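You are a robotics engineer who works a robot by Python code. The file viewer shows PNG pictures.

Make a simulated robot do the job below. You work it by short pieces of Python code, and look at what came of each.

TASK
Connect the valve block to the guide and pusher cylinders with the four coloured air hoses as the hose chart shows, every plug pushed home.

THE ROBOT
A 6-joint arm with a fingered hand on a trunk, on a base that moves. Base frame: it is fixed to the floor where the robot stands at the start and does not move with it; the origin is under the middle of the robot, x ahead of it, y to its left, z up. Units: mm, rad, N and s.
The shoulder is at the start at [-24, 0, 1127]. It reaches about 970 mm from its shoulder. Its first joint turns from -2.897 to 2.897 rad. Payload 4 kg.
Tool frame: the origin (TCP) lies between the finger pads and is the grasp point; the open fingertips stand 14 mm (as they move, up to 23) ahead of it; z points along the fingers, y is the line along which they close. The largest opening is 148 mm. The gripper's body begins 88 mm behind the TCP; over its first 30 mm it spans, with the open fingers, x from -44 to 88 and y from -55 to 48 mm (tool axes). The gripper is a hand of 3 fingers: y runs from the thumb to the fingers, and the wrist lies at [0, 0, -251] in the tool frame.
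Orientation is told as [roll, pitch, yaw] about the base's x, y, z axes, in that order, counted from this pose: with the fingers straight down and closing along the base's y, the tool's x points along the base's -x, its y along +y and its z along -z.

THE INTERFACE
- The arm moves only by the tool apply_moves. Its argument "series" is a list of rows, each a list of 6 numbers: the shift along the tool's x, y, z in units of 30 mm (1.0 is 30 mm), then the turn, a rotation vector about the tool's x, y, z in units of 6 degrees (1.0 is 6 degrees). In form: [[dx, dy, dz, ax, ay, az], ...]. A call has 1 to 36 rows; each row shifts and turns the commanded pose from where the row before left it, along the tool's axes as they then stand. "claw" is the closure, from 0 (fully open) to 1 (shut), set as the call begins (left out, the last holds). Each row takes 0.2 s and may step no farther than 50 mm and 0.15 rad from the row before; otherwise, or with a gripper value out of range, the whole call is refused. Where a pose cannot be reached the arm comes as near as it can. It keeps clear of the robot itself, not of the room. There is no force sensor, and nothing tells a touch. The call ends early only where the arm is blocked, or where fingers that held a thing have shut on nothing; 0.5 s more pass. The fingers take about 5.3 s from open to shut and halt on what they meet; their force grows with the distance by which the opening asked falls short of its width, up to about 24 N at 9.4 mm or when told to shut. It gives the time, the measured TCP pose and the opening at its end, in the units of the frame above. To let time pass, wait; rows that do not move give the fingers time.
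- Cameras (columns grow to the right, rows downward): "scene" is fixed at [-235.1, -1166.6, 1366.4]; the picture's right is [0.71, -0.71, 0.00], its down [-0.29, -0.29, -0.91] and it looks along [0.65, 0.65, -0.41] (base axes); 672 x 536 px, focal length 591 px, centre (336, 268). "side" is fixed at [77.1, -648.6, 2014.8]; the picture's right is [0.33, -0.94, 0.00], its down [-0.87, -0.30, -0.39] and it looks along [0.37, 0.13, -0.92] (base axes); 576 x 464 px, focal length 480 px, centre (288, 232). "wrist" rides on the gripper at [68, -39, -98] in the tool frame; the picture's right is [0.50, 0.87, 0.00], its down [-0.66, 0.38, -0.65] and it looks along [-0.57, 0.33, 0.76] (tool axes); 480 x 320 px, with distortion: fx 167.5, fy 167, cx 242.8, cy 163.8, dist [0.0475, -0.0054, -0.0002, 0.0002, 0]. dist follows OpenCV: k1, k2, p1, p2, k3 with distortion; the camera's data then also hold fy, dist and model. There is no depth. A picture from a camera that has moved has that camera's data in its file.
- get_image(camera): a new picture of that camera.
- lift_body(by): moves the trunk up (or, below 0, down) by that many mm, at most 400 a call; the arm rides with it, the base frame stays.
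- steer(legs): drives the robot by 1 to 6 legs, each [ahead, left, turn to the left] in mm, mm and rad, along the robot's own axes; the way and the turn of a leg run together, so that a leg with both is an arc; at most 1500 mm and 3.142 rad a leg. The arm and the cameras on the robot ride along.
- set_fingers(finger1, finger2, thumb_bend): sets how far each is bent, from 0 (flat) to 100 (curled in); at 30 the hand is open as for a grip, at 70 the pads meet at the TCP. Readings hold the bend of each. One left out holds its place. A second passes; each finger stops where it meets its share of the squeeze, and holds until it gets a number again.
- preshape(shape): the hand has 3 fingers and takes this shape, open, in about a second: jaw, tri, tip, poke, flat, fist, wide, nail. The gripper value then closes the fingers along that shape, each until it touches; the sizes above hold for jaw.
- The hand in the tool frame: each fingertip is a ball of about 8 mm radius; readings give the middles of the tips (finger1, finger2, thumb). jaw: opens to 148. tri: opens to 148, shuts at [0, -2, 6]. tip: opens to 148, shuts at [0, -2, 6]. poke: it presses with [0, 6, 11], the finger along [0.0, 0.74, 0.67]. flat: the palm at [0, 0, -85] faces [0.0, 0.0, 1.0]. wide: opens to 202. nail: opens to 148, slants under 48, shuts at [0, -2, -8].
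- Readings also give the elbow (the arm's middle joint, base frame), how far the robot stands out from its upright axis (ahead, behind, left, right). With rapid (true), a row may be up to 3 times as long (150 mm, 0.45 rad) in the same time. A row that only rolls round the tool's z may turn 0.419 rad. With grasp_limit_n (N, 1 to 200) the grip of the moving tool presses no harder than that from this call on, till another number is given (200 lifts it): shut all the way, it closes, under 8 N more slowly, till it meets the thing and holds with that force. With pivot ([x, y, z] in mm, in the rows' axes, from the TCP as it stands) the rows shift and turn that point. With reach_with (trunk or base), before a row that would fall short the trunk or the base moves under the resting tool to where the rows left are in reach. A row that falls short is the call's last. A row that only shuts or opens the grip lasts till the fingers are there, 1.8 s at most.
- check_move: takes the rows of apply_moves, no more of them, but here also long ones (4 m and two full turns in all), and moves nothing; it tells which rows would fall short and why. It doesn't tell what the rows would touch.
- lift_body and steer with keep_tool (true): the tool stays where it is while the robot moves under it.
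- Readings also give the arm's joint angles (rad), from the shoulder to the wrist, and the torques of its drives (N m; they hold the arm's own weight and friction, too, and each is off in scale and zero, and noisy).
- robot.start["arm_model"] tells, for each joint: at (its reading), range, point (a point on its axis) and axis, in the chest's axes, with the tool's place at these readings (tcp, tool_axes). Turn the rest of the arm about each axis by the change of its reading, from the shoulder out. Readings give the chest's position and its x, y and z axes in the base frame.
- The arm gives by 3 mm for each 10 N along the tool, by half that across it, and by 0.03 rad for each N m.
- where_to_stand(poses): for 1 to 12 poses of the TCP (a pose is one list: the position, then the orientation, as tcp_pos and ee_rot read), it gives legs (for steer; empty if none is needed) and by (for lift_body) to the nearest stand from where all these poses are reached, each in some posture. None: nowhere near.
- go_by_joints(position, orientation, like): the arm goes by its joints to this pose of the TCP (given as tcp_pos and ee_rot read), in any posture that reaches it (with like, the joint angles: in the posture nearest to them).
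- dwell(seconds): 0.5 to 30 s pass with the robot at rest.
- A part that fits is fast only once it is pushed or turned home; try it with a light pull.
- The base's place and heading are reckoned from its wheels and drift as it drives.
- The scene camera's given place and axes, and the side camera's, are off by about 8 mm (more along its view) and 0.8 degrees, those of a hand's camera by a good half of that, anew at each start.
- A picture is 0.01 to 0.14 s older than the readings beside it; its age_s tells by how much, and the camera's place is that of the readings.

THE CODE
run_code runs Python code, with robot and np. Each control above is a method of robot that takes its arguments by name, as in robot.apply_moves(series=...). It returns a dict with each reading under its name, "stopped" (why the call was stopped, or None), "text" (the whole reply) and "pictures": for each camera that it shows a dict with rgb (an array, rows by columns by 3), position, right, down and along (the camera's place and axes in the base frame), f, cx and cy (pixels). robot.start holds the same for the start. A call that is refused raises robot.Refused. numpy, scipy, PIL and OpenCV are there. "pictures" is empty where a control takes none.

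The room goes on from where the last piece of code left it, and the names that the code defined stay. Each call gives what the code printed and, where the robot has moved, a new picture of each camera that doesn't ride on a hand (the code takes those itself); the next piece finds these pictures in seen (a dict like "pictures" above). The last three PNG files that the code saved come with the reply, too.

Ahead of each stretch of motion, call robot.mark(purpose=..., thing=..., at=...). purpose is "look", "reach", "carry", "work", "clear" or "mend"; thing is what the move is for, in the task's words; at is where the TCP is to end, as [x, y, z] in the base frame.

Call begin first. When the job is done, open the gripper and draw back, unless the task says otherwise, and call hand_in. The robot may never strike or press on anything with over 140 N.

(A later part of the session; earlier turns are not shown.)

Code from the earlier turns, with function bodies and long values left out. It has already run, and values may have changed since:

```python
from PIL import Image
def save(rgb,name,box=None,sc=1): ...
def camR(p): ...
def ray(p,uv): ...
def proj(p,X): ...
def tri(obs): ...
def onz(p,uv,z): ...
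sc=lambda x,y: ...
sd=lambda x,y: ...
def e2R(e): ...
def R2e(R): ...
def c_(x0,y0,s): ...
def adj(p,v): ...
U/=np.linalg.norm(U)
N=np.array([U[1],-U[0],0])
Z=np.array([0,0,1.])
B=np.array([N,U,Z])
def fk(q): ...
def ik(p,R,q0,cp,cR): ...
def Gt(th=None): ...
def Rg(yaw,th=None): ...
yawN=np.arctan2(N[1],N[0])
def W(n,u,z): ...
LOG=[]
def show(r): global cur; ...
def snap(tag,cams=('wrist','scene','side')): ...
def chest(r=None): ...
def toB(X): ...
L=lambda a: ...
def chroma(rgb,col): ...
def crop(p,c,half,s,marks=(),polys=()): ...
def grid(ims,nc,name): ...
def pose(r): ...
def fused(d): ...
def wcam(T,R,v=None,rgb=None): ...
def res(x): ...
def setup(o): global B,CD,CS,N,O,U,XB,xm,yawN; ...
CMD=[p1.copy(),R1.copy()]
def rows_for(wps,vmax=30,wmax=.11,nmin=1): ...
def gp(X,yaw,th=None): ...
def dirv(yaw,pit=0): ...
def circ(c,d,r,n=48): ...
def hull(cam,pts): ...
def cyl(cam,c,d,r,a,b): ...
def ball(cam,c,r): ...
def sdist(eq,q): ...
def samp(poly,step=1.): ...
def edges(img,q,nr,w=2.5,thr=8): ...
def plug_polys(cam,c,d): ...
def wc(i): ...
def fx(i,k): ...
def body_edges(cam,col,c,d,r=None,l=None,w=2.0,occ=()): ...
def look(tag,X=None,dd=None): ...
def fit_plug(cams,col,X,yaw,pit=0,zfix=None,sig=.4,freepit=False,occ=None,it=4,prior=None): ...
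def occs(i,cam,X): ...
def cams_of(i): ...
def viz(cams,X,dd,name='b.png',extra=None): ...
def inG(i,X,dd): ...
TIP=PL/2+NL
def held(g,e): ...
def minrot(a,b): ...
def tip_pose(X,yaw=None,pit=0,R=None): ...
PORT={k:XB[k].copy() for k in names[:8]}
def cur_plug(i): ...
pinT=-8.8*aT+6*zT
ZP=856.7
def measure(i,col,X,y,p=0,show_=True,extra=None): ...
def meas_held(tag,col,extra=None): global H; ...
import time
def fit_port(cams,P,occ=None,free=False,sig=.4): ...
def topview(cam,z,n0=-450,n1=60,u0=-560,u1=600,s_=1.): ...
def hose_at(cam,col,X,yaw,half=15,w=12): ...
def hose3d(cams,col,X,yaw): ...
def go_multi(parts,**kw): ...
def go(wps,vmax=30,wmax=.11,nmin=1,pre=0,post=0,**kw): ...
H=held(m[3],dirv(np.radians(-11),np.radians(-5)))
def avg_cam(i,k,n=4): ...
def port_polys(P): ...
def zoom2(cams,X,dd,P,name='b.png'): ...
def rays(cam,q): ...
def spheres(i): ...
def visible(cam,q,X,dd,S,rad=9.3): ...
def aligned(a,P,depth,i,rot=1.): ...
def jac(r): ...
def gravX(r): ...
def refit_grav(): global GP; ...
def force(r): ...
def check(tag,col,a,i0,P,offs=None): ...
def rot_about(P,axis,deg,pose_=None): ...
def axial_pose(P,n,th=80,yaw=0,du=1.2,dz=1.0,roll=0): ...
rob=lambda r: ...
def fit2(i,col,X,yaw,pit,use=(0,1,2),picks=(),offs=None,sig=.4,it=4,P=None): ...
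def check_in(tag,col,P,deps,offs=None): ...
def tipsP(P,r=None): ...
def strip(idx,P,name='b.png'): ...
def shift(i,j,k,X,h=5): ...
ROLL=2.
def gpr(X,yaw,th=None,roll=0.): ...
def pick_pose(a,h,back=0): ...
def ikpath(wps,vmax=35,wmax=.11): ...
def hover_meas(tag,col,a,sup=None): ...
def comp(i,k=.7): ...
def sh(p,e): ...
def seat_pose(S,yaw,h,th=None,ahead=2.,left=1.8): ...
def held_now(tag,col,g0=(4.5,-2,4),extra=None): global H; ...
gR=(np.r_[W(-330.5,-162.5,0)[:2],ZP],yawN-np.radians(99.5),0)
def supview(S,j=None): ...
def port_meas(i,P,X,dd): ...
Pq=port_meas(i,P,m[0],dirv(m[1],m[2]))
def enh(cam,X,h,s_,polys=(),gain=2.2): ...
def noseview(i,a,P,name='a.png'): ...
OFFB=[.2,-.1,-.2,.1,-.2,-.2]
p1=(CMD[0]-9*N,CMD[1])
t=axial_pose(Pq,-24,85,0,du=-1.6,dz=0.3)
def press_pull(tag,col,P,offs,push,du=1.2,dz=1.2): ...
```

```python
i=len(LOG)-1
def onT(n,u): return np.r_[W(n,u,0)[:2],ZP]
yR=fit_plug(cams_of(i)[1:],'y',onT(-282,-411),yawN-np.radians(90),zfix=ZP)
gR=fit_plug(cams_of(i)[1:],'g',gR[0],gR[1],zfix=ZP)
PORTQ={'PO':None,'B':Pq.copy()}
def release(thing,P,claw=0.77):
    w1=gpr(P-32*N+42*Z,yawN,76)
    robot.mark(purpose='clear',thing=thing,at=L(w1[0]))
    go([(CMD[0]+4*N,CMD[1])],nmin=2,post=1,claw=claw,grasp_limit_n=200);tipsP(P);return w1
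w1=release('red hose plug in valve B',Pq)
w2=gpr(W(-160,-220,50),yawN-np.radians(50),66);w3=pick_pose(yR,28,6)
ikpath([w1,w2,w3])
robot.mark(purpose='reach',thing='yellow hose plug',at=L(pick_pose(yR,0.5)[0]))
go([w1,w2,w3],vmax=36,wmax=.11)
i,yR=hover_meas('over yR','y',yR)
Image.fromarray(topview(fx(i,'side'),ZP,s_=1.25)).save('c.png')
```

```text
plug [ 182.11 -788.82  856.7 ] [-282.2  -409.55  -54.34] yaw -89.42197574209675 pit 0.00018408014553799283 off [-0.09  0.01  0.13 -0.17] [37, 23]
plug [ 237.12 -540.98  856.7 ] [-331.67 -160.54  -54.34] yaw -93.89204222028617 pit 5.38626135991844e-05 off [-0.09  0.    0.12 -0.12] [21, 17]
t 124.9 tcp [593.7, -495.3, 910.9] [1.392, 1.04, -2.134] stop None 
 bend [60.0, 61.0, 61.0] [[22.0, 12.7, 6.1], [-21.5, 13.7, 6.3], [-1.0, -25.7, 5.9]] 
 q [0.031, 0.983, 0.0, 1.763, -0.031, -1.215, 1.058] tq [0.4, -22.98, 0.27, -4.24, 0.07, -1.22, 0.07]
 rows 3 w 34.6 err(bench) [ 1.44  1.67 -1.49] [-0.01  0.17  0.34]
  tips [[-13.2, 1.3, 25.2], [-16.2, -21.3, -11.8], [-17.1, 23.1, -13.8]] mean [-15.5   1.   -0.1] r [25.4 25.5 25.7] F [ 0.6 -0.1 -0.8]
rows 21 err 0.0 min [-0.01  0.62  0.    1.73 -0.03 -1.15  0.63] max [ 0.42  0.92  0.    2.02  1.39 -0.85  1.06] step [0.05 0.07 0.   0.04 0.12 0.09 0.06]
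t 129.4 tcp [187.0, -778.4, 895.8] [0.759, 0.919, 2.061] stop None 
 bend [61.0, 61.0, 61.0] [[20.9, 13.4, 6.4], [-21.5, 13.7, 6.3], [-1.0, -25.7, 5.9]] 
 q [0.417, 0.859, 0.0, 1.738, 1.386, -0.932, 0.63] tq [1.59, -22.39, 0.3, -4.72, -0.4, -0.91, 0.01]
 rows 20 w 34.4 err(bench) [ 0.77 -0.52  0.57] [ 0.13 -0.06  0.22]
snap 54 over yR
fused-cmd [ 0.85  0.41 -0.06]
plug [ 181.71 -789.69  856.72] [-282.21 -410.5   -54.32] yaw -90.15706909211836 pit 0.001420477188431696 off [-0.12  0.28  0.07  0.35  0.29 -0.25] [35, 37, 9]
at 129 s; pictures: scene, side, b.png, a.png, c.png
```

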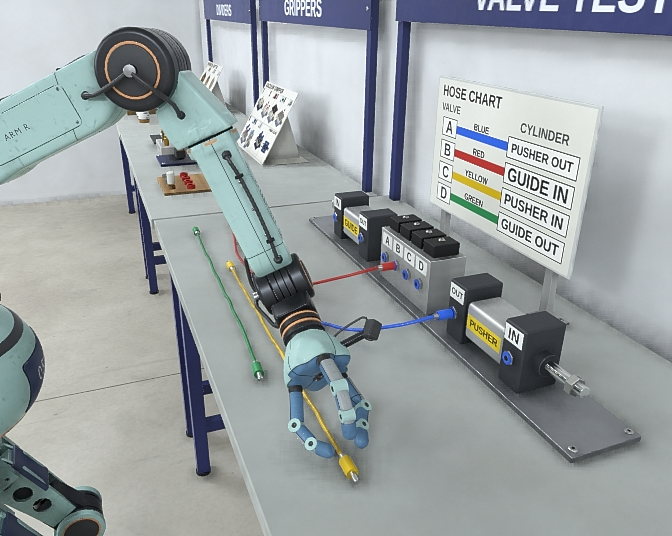

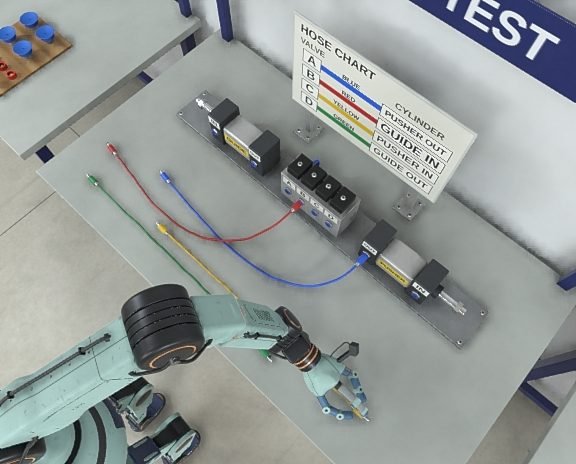

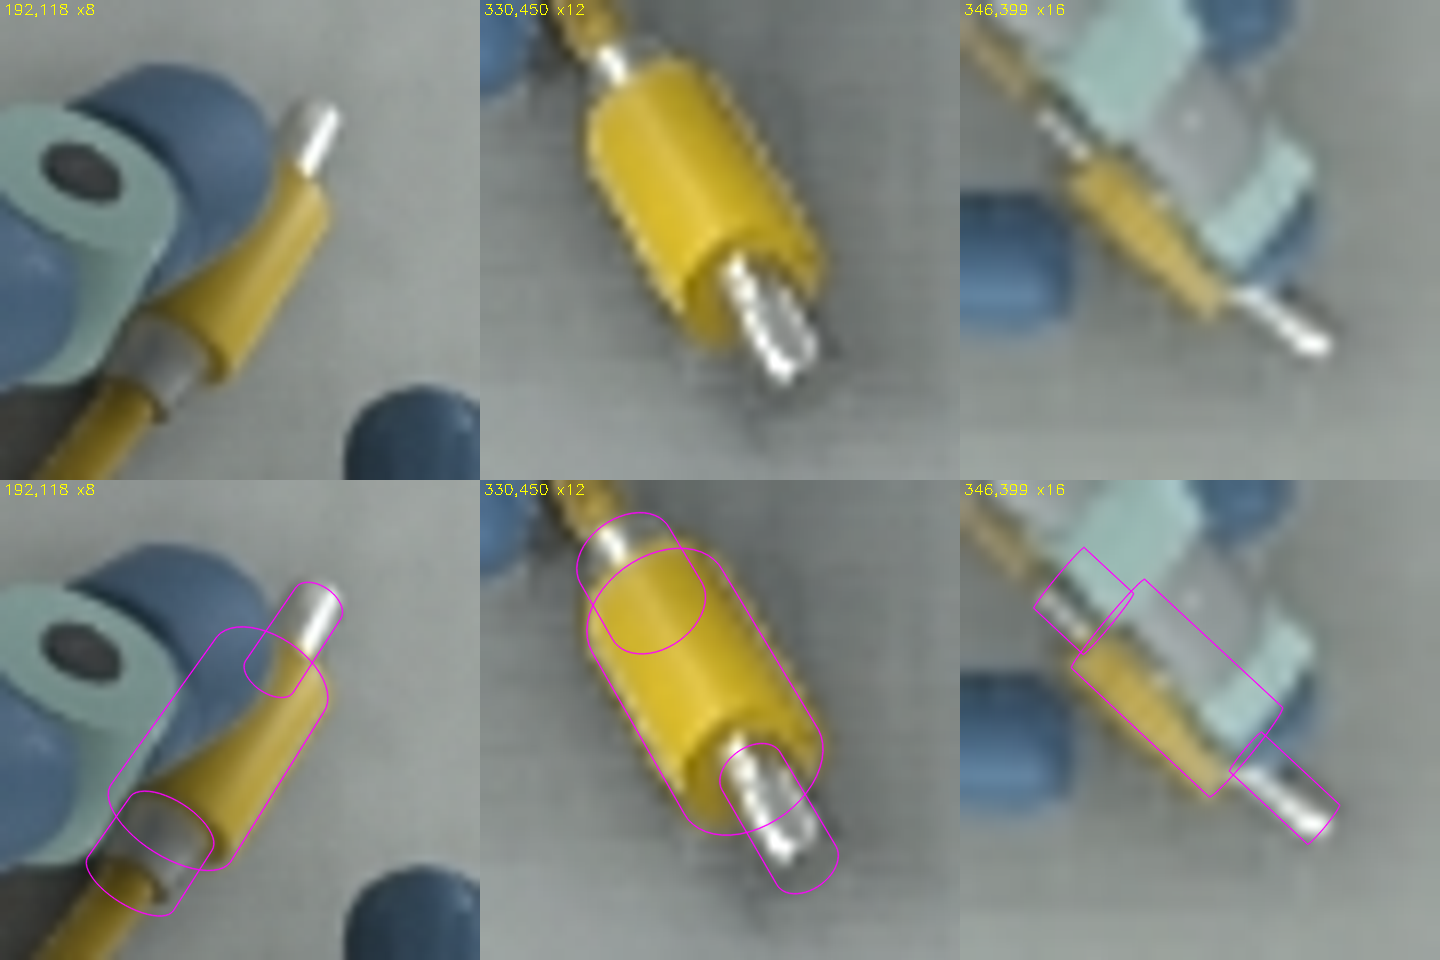

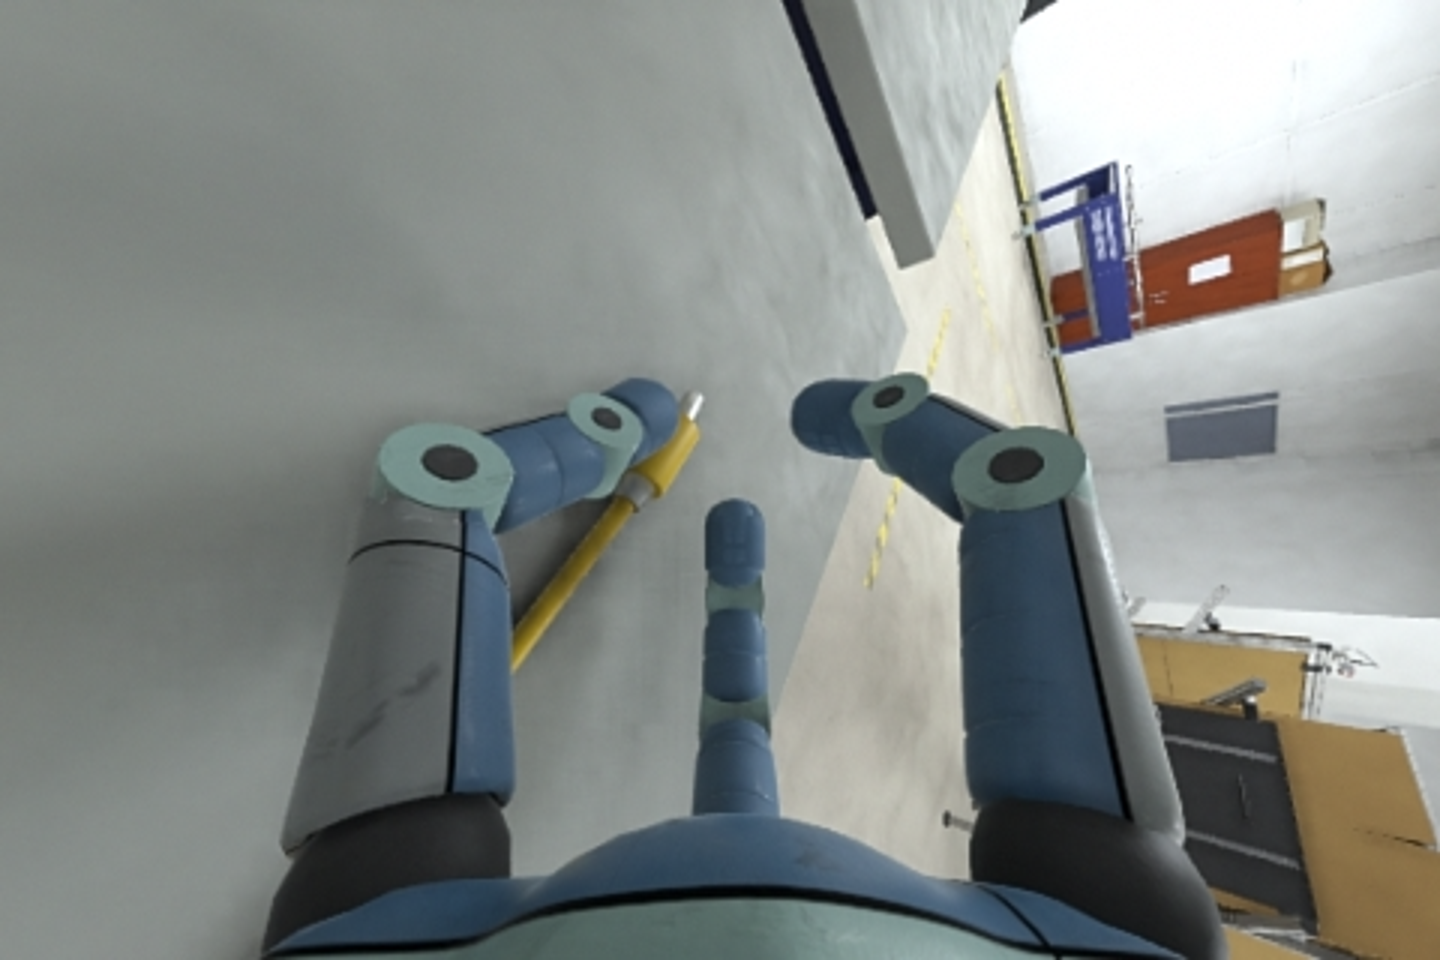

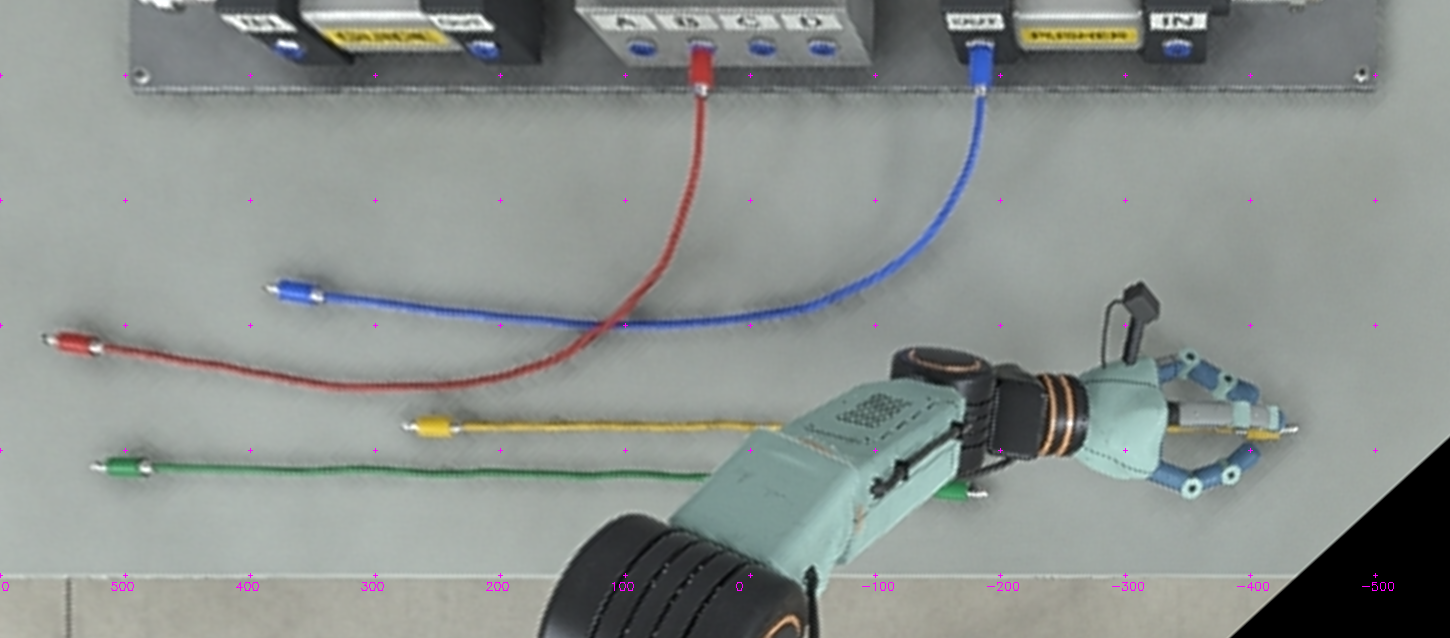

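```python
def pinch_it(a,e):
    go([sh(pick_pose(a,5.8),e)],nmin=4);print(force(cur))
    go([sh(pick_pose(a,0.4),e)],nmin=3,post=2,claw=0.905,grasp_limit_n=4);print(force(cur))
    g=(np.array(cur['fingertips'])-pinT)@Gt();lat=(g[1,1]+g[2,1])/2-.8;print('tips G',g.round(1).tolist(),'lat',lat);return lat
e=comp(i);es=1.1*N+1.4*U-.8*Z;ys=gR[1]-np.radians(34);S=gR[0]-1*U
mid=[gpr(yR[0]+20*U+19*Z,yR[1],None,ROLL),gpr(onT(-300,-250)+24*Z,yR[1]-np.radians(18),None,ROLL)]
ikpath([pick_pose(yR,5.5)]+mid+[seat_pose(S,ys,25),seat_pose(S,ys,8)])
lat=pinch_it(yR,e)
robot.mark(purpose='carry',thing='yellow hose plug',at=L(seat_pose(S,ys,8.5)[0]))
go_multi([(mid+[sh(seat_pose(S,ys,25,None,2.5,-lat),es)],38,.115,5),([sh(seat_pose(S,ys,7.8,None,2.5,-lat),es)],30,.11,3)]);print(force(cur))
i,m=held_now('on plug','y');supview(gR)
```

```text
rows 12 err 0.0 min [ 0.03  0.88  0.    1.5   1.38 -1.47  0.59] max [ 0.43  0.97  0.    1.72  2.32 -0.94  0.65] step [0.07 0.03 0.   0.04 0.14 0.08 0.02]
t 130.6 tcp [183.6, -784.3, 873.6] [0.762, 0.916, 2.045] stop None 
 bend [61.0, 61.0, 61.0] [[20.9, 13.4, 6.4], [-20.9, 13.1, 4.6], [-1.0, -25.7, 5.9]] 
 q [0.424, 0.918, 0.0, 1.691, 1.391, -0.937, 0.641] tq [1.04, -21.22, 0.16, -4.35, -0.13, -0.71, 0.11]
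 rows 4 w 34.3 err(bench) [ 0.51 -0.06  0.51] [ 0.16  0.14 -0.1 ]
[-0.04  0.34 -1.58]
t 131.7 tcp [184.7, -783.9, 867.7] [0.761, 0.918, 2.045] stop None 
 bend [70.0, 67.0, 65.0] [[9.6, 5.3, 3.9], [-10.5, 9.5, 5.6], [0.1, -18.1, 5.0]] 
 q [0.422, 0.93, 0.0, 1.682, 1.388, -0.939, 0.648] tq [1.32, -21.08, 0.1, -4.09, -0.24, -0.64, 0.11]
 rows 5 w 16.8 err(bench) [1.35 0.75 0.01] [ 0.11  0.03 -0.05]
[ 0.36 -0.5  -2.19]
tips G [[6.8, 0.2, 18.7], [1.6, -13.5, 4.2], [-1.0, 15.7, 0.3]] lat 0.32390923627308754
t 134.8 tcp [239.2, -539.0, 878.4] [0.761, 0.919, 1.39] stop None 
 bend [67.0, 67.0, 65.0] [[11.4, 6.8, 5.2], [-11.8, 8.1, 4.4], [0.2, -15.9, 6.8]] 
 q [0.031, 0.965, 0.0, 1.508, 2.318, -1.461, 0.653] tq [0.63, -20.77, 0.08, -4.49, -0.11, 0.29, 0.01]
 rows 13 w 16.0 err(bench) [0.27 1.44 2.57] [ 0.05 -0.06  0.16]
[ 1.27 -0.3  -5.74]
snap 55 on plug
fused-cmd [0.85 0.66 2.35] tips G [[9.0, -0.2, 20.2], [-0.3, -12.9, 3.1], [1.2, 13.9, 0.6]]
plug [ 233.29 -543.99  873.45] [-333.97 -164.84  -37.59] yaw -126.37709862131236 pit -1.8527735814361705 off [-0.32 -0.22 -0.37 -0.48 -0.66  0.06] [31, 12, 2]
in G [5.78 0.48 5.78] yaw 1.4 pit -2.0 tip [32.25  1.14  4.88]
  tip along 2.7 [ 0.51 -0.73 14.5 ] 14.5
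  tip along -6.3 [  0.23 -13.23  -2.93] 13.6
  tip along -4.1 [-0.52 13.5  -5.35] 14.5
pinch [-330.63 -160.12  -43.39] sup [-331.67 -160.54  -54.34]
at 135 s; pictures: scene, side, a.png, b.png, c.png
```

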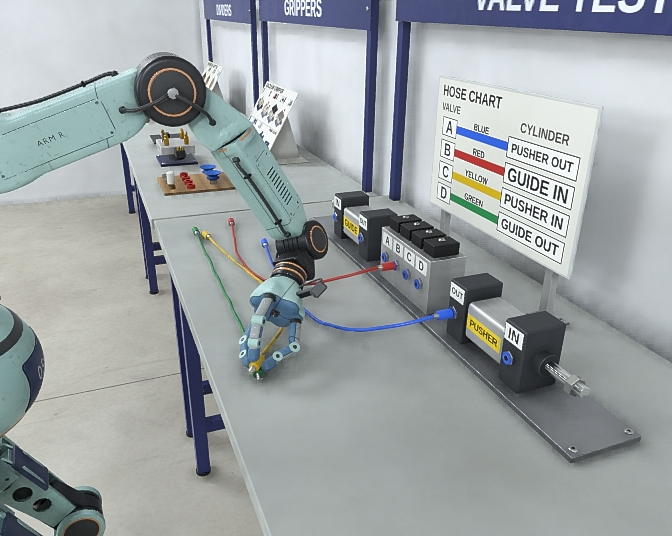

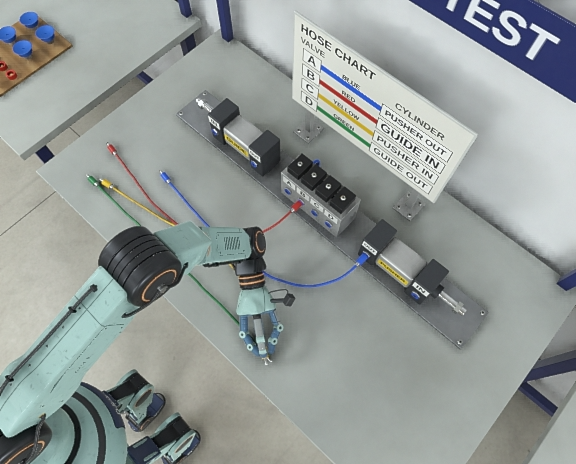

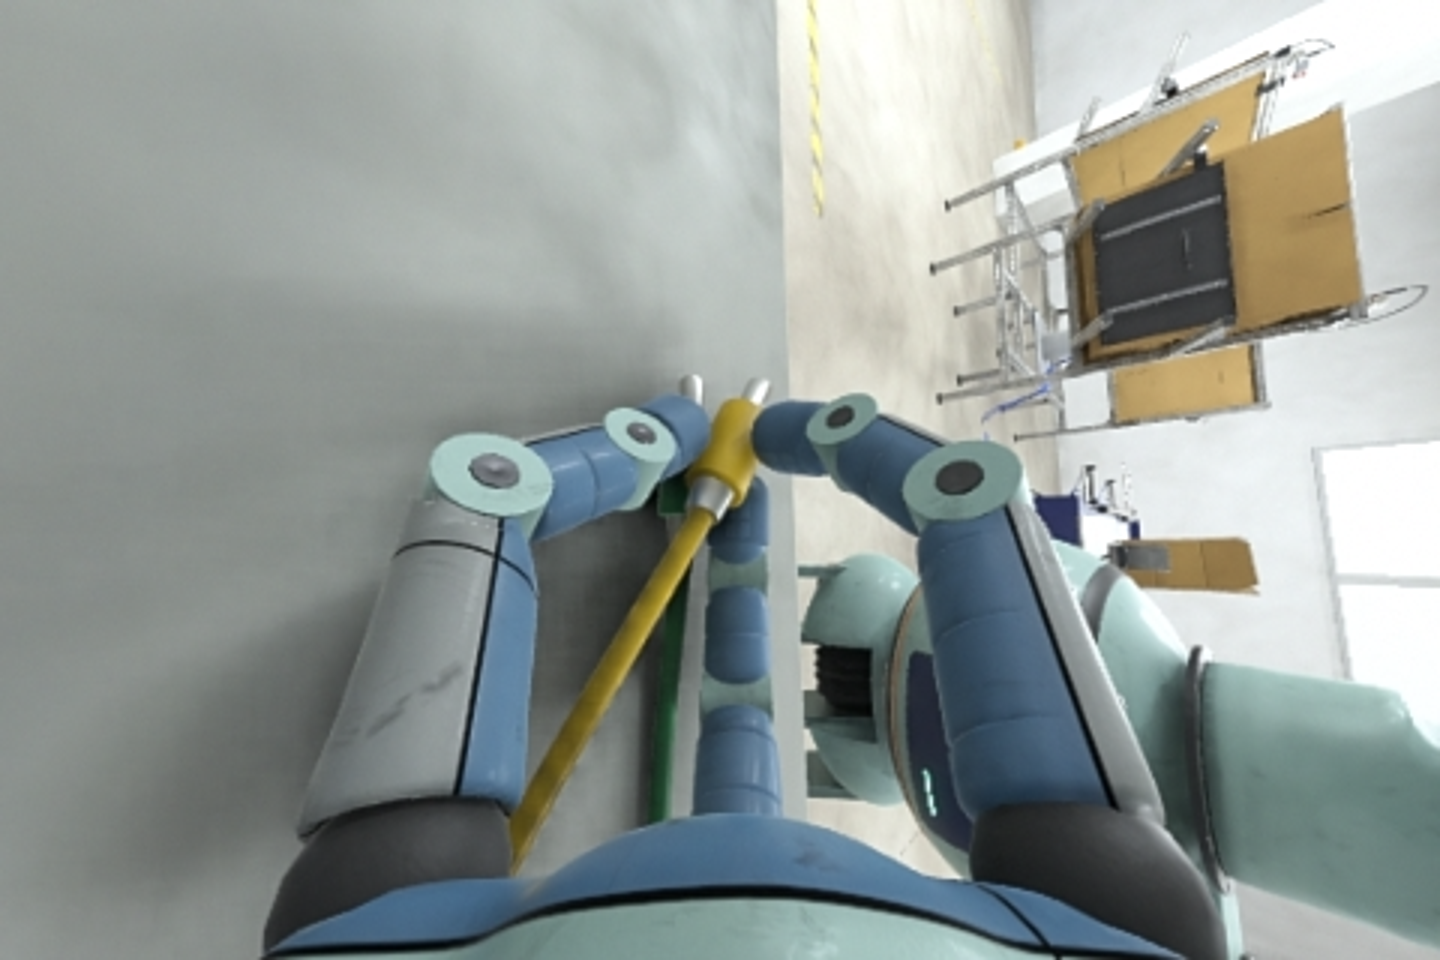

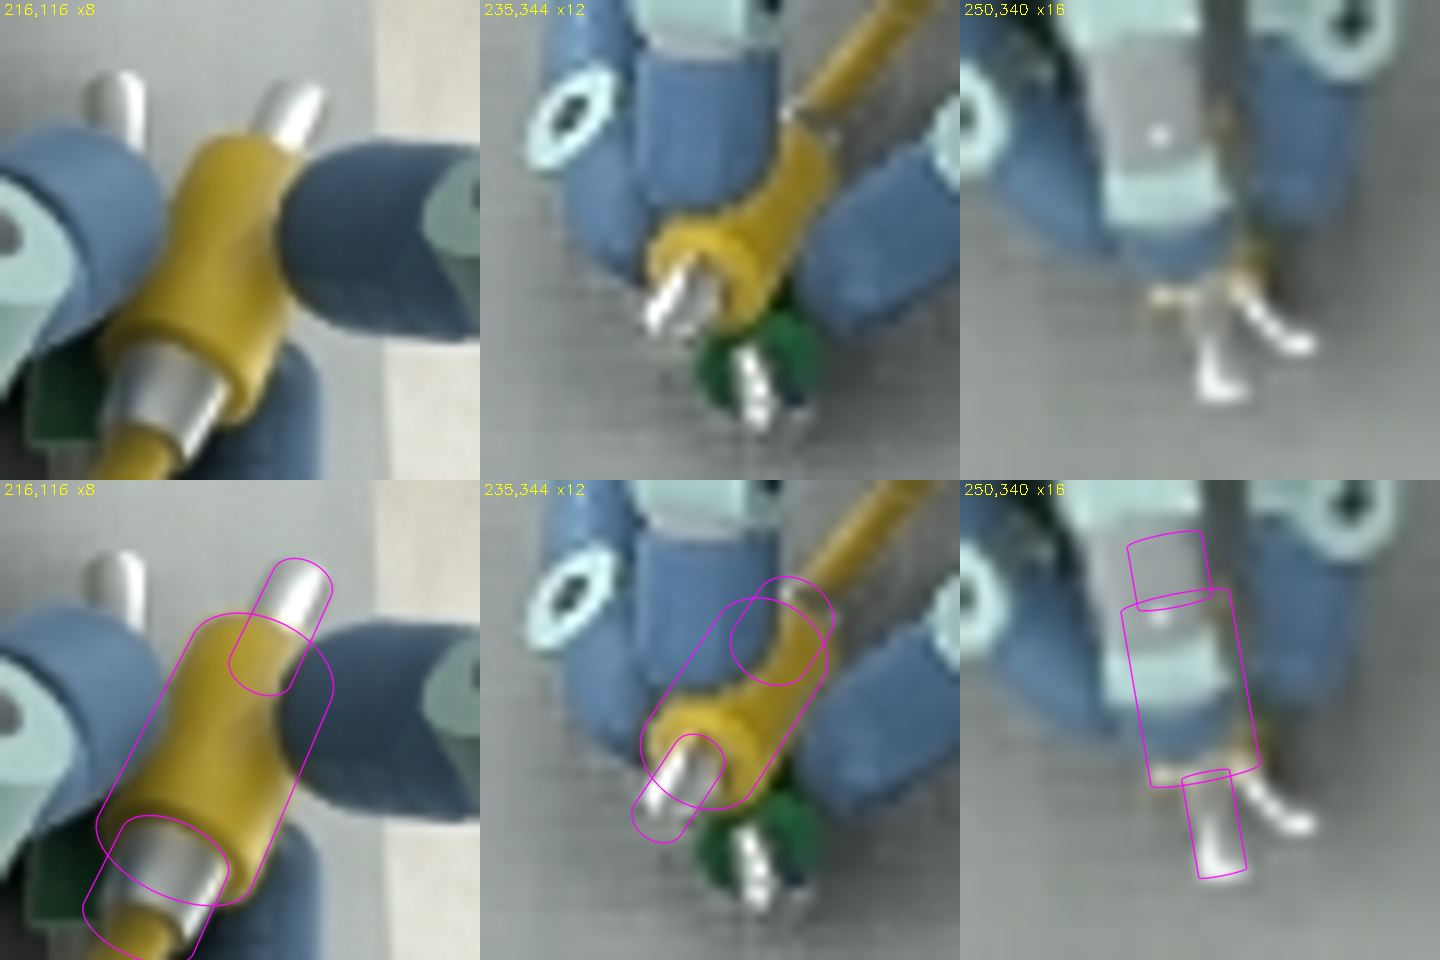

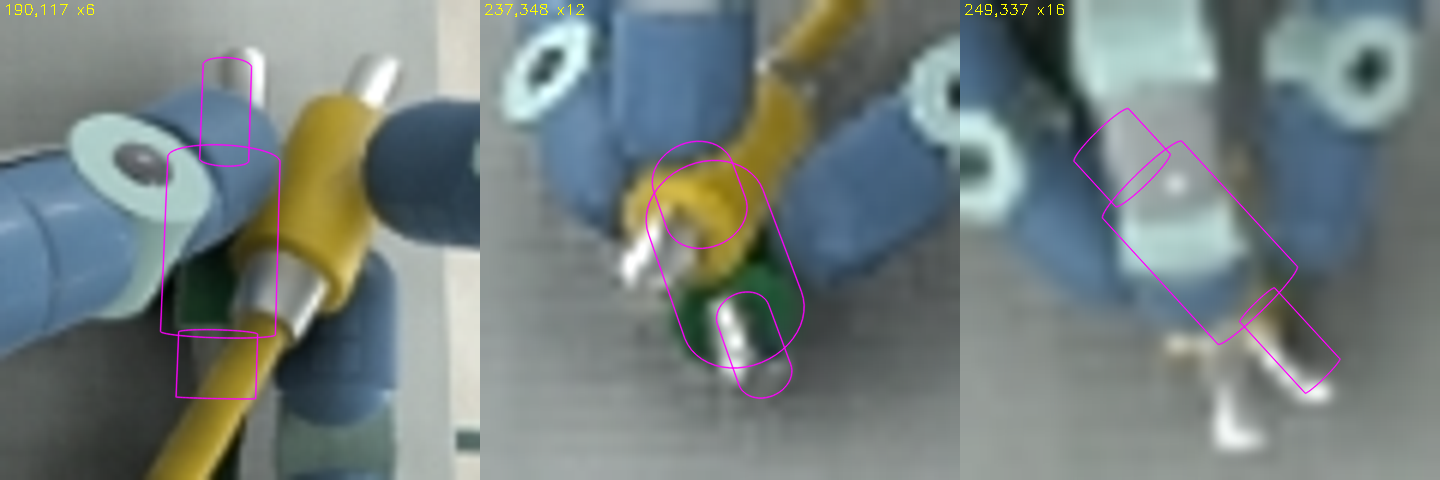

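```python
P=PORT['PI']
def pre_meas(tag,col,P,offs=None):
    global H
    i=look(tag);X,d=cur_plug(i);X=X-2*Z;cams=cams_of(i)
    m=fit_plug(cams,col,X,np.arctan2(d[1],d[0]),np.arcsin(d[2]),freepit=True,occ=[occs(i,c,X) for c in cams])
    Pq=port_meas(i,P,m[0],dirv(m[1],m[2]))
    a=fit2(i,col,m[0],m[1],m[2],offs=offs);dd=dirv(a[1],a[2]);g,e=inG(i,a[0],dd);H=held(g,e);print('tip-port',B@(a[0]+TIP*dd-Pq))
    viz(cams,a[0],dd,extra=port_polys(Pq));noseview(i,a,Pq,'c.png');return i,a,Pq
w0=(CMD[0]+25*Z+4*N,CMD[1]);w1=gpr(W(-280,-250,-12),yawN-np.radians(90),66);w2=gpr(W(-160,-325,0),yawN-np.radians(38),66);w3=tip_pose(P-32*N+3*Z);w4=tip_pose(P-9*N+3*Z)
ikpath([w0,w1,w2,w3,w4])
robot.mark(purpose='carry',thing='yellow hose plug to pusher IN',at=L(w4[0]))
go([w0,w1,w2,w3,w4],vmax=35,wmax=.112,pre=2,claw=1,grasp_limit_n=9)
time.sleep(.5)
i,a,Pq=pre_meas('pre PI','y',P)
```

```text
rows 27 err 0.0 min [ 0.02  0.74  0.    1.31 -1.04 -1.48  0.61] max [ 0.67  1.02  0.    1.99  2.32 -0.7   1.77] step [0.06 0.03 0.   0.07 0.21 0.06 0.09]
t 138.6 tcp [298.3, -728.7, 919.3] [0.841, 0.915, 2.741] stop stopped in row 18: the held thing left the tool; the commanded pose is now the measured one 
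 bend [70.0, 69.0, 70.0] [[6.8, 3.9, 6.7], [-7.1, 3.7, 7.0], [-0.5, -9.2, 5.5]] 
 q [0.358, 0.742, 0.0, 1.979, 0.689, -0.887, 0.883] tq [1.17, -20.84, 0.29, -4.04, 0.05, -1.2, -0.01]
 rows 29 w 0.0 err(bench) [-156.33   31.88    1.59] [  0.09  -0.12 -52.49]
['stopped in row 18: the held thing left the tool; the commanded pose is now the measured one']
snap 56 pre PI
fused-cmd [-0.14  0.24  0.21] tips G [[7.9, 0.0, 14.6], [2.9, -6.8, 3.6], [1.2, 7.7, 3.6]]
plug [ 300.33 -735.62  913.01] [-195.41 -313.23    1.97] yaw -52.535592073735 pit 0.0690866896696682 off [0. 0. 0. 0. 0. 0.] [0, 0, 0]
port [ 466.   -838.5   911.44] [  -2.34 -340.67    0.4 ] [9.2 4.5 2.3] off [-0.   -0.   -0.06  0.03  0.13 -0.08] [(0, 0), (50, 23), (29, 2)]
fit2 c [-195.41 -313.23    1.97] tip [-179.3  -334.27    2.  ] yaw -52.5 pit 0.1 sd [11.46 11.46] off [0. 0. 0. 0. 0. 0.] [0, 0, 0, 0] cost 0
in G [5.71 0.47 3.78] yaw 1.4 pit -2.0 tip [32.18  1.14  2.88]
tip-port [-176.96    6.4     1.61]
at 139 s; pictures: scene, side, a.png, b.png, c.png
```

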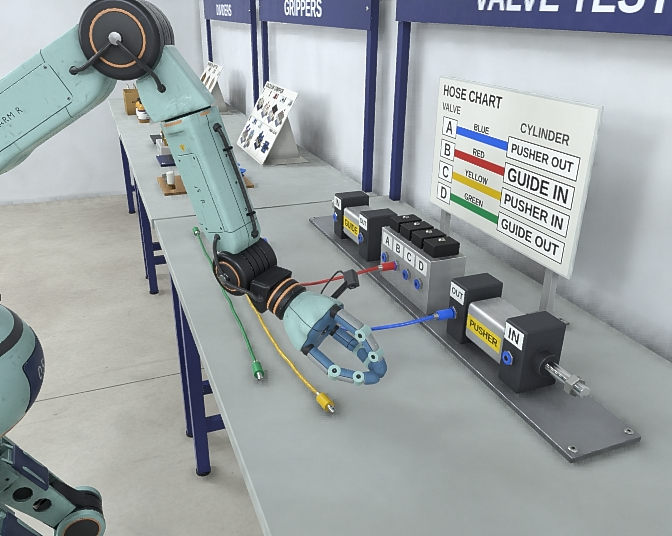

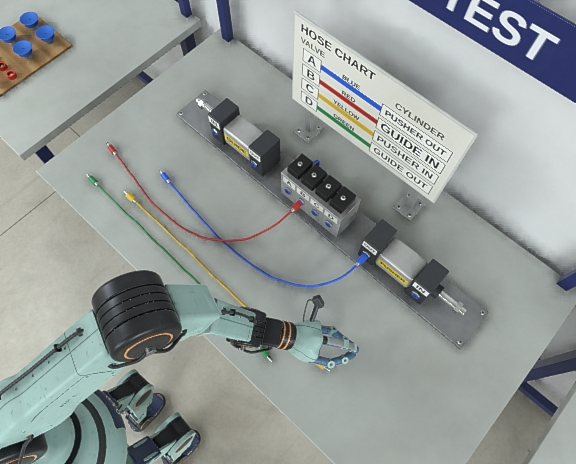

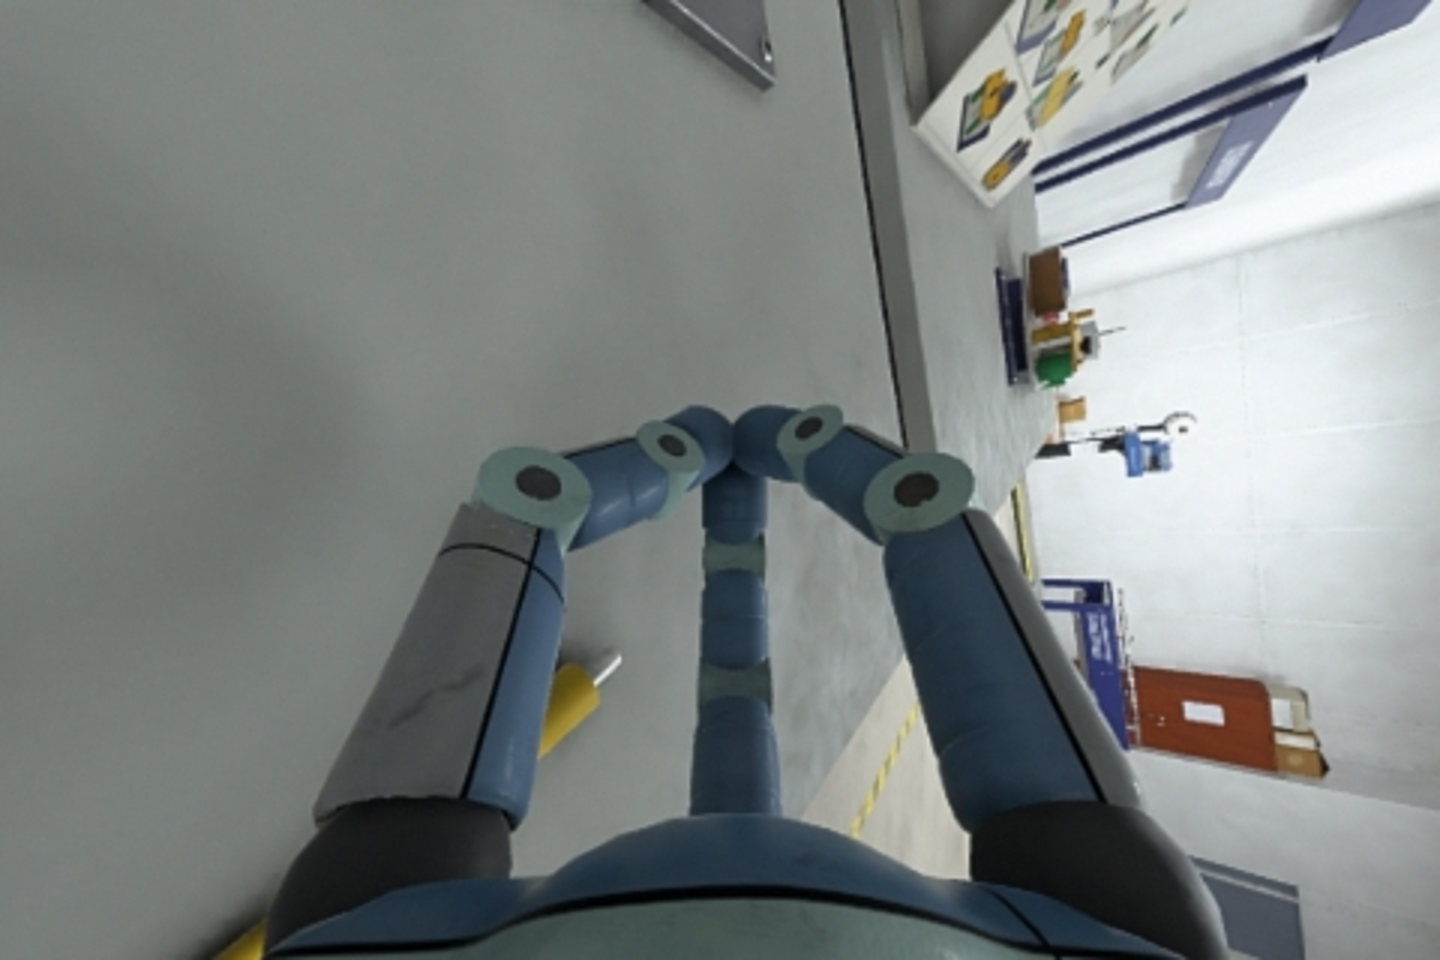

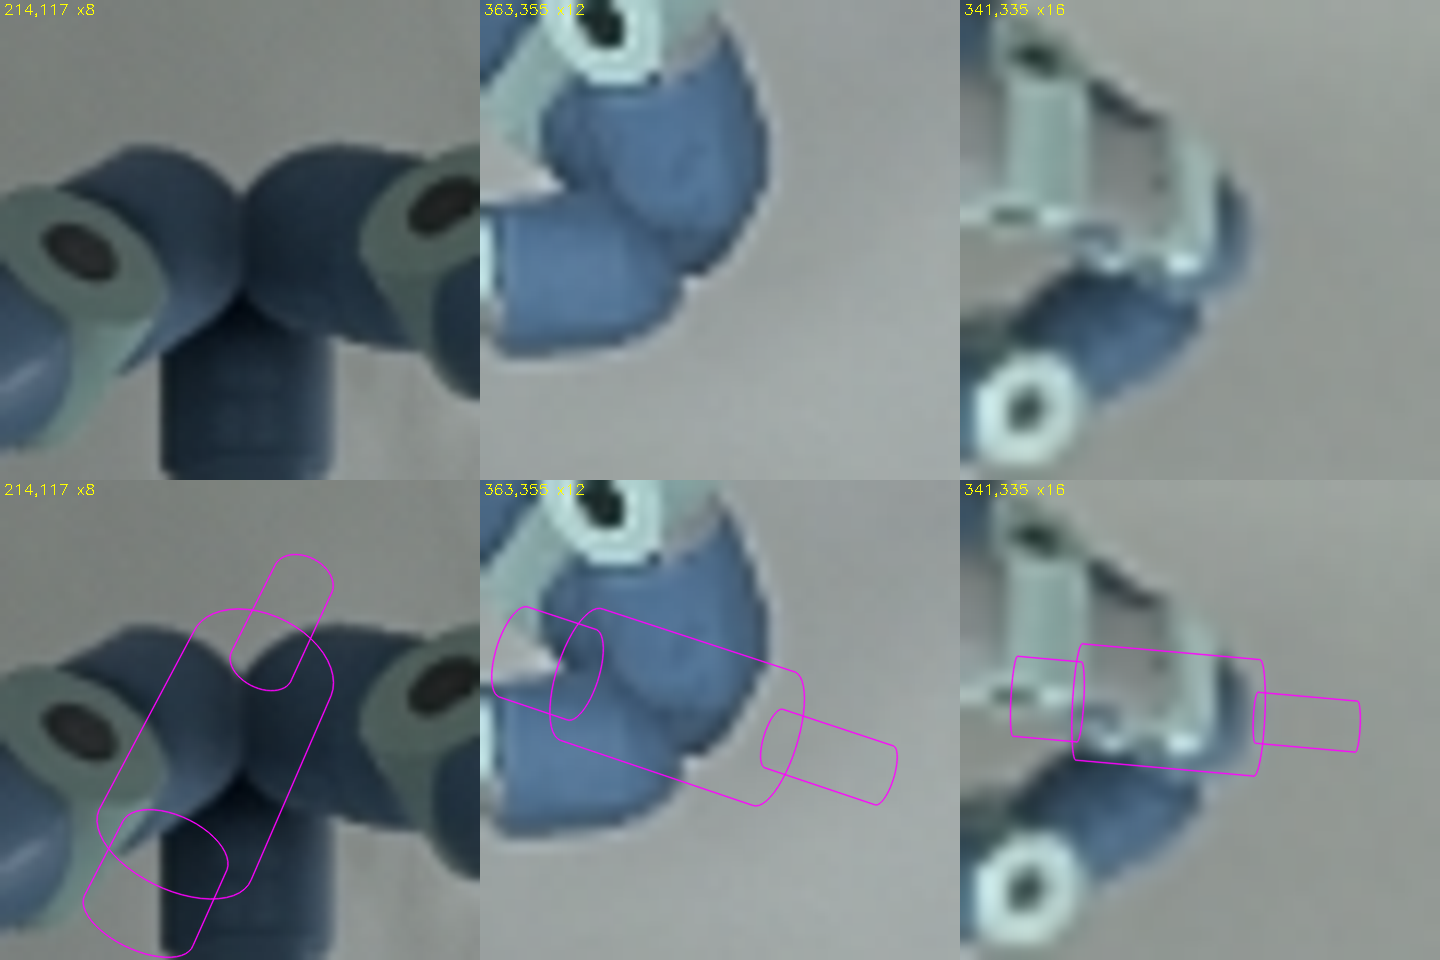

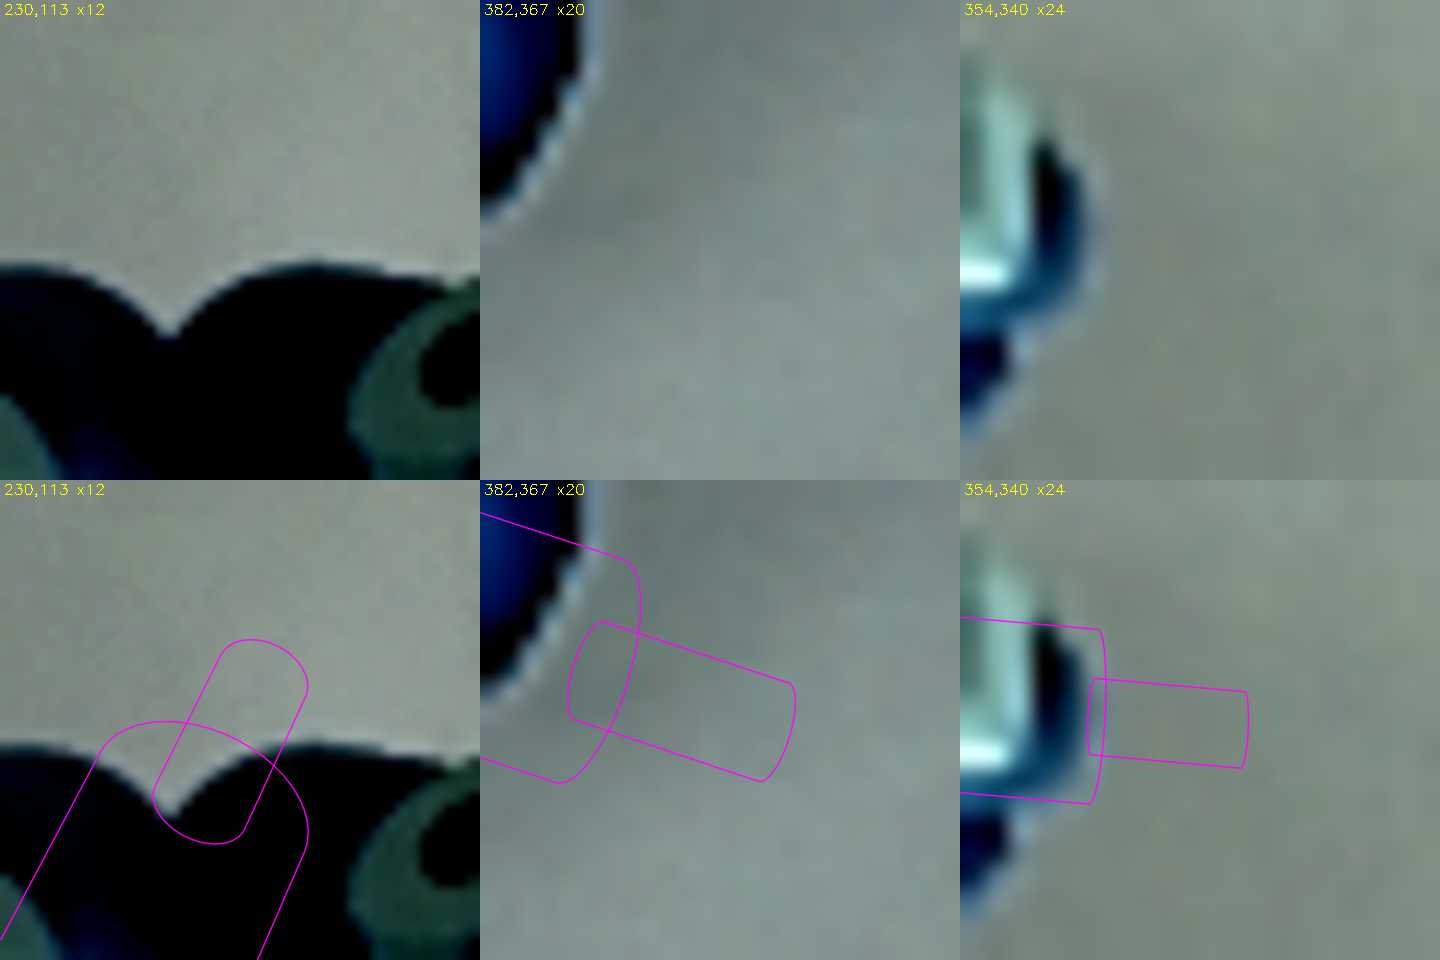

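```python
c=fx(i,'scene');X=onz(c,np.array([325,402.]),ZP);print(toB(X))
yR=fit_plug([c],'y',X,yawN-np.radians(78),zfix=ZP)
gR=fit_plug(cams_of(i)[1:2],'g',gR[0],gR[1],zfix=ZP)
w3=pick_pose(yR,28,6)
robot.mark(purpose='mend',thing='yellow hose plug',at=L(pick_pose(yR,0.5)[0]))
go([w3],nmin=6,claw=0.77,grasp_limit_n=200)
i,yR=hover_meas('over yR','y',yR)
gR=fit_plug(cams_of(i)[1:2],'g',gR[0],gR[1],zfix=ZP);supview(gR)
```

```text
[-261.88 -275.46  -54.34]
plug [ 254.96 -674.37  856.7 ] [-261.62 -275.44  -54.34] yaw -81.2379137907092 pit 3.9848150447452905e-05 off [ 0.   -0.05] [30]
plug [ 237.14 -541.41  856.7 ] [-331.48 -160.93  -54.34] yaw -93.56837306454915 pit 4.670311767097391e-06 off [ 0.   -0.03] [21]
t 140.4 tcp [257.4, -661.7, 894.8] [0.759, 0.916, 2.201] stop None 
 bend [61.0, 61.0, 61.0] [[21.1, 12.4, 5.3], [-22.4, 13.2, 6.6], [0.0, -24.8, 6.3]] 
 q [0.169, 0.787, 0.0, 1.929, 1.401, -1.019, 0.763] tq [0.75, -20.56, 0.18, -3.96, -0.18, -1.02, -0.01]
 rows 6 w 34.1 err(bench) [-0.67  0.74 -0.43] [0.22 0.11 0.06]
snap 57 over yR
fused-cmd [-0.83  1.37 -0.24]
plug [ 253.81 -675.01  856.72] [-262.41 -276.5   -54.32] yaw -82.09977621292543 pit 0.0014978178904486036 off [-0.38 -0.16 -0.41  0.38 -0.02  0.03] [33, 29, 8]
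plug [ 237.2  -541.31  856.7 ] [-331.47 -160.81  -54.34] yaw -93.30382025744665 pit 2.421940939323412e-06 off [ 0.   -0.03] [21]
pinch [-264.06 -263.66  -26.59] sup [-331.47 -160.81  -54.34]
at 140 s; pictures: scene, side, b.png, a.png, c.png
```

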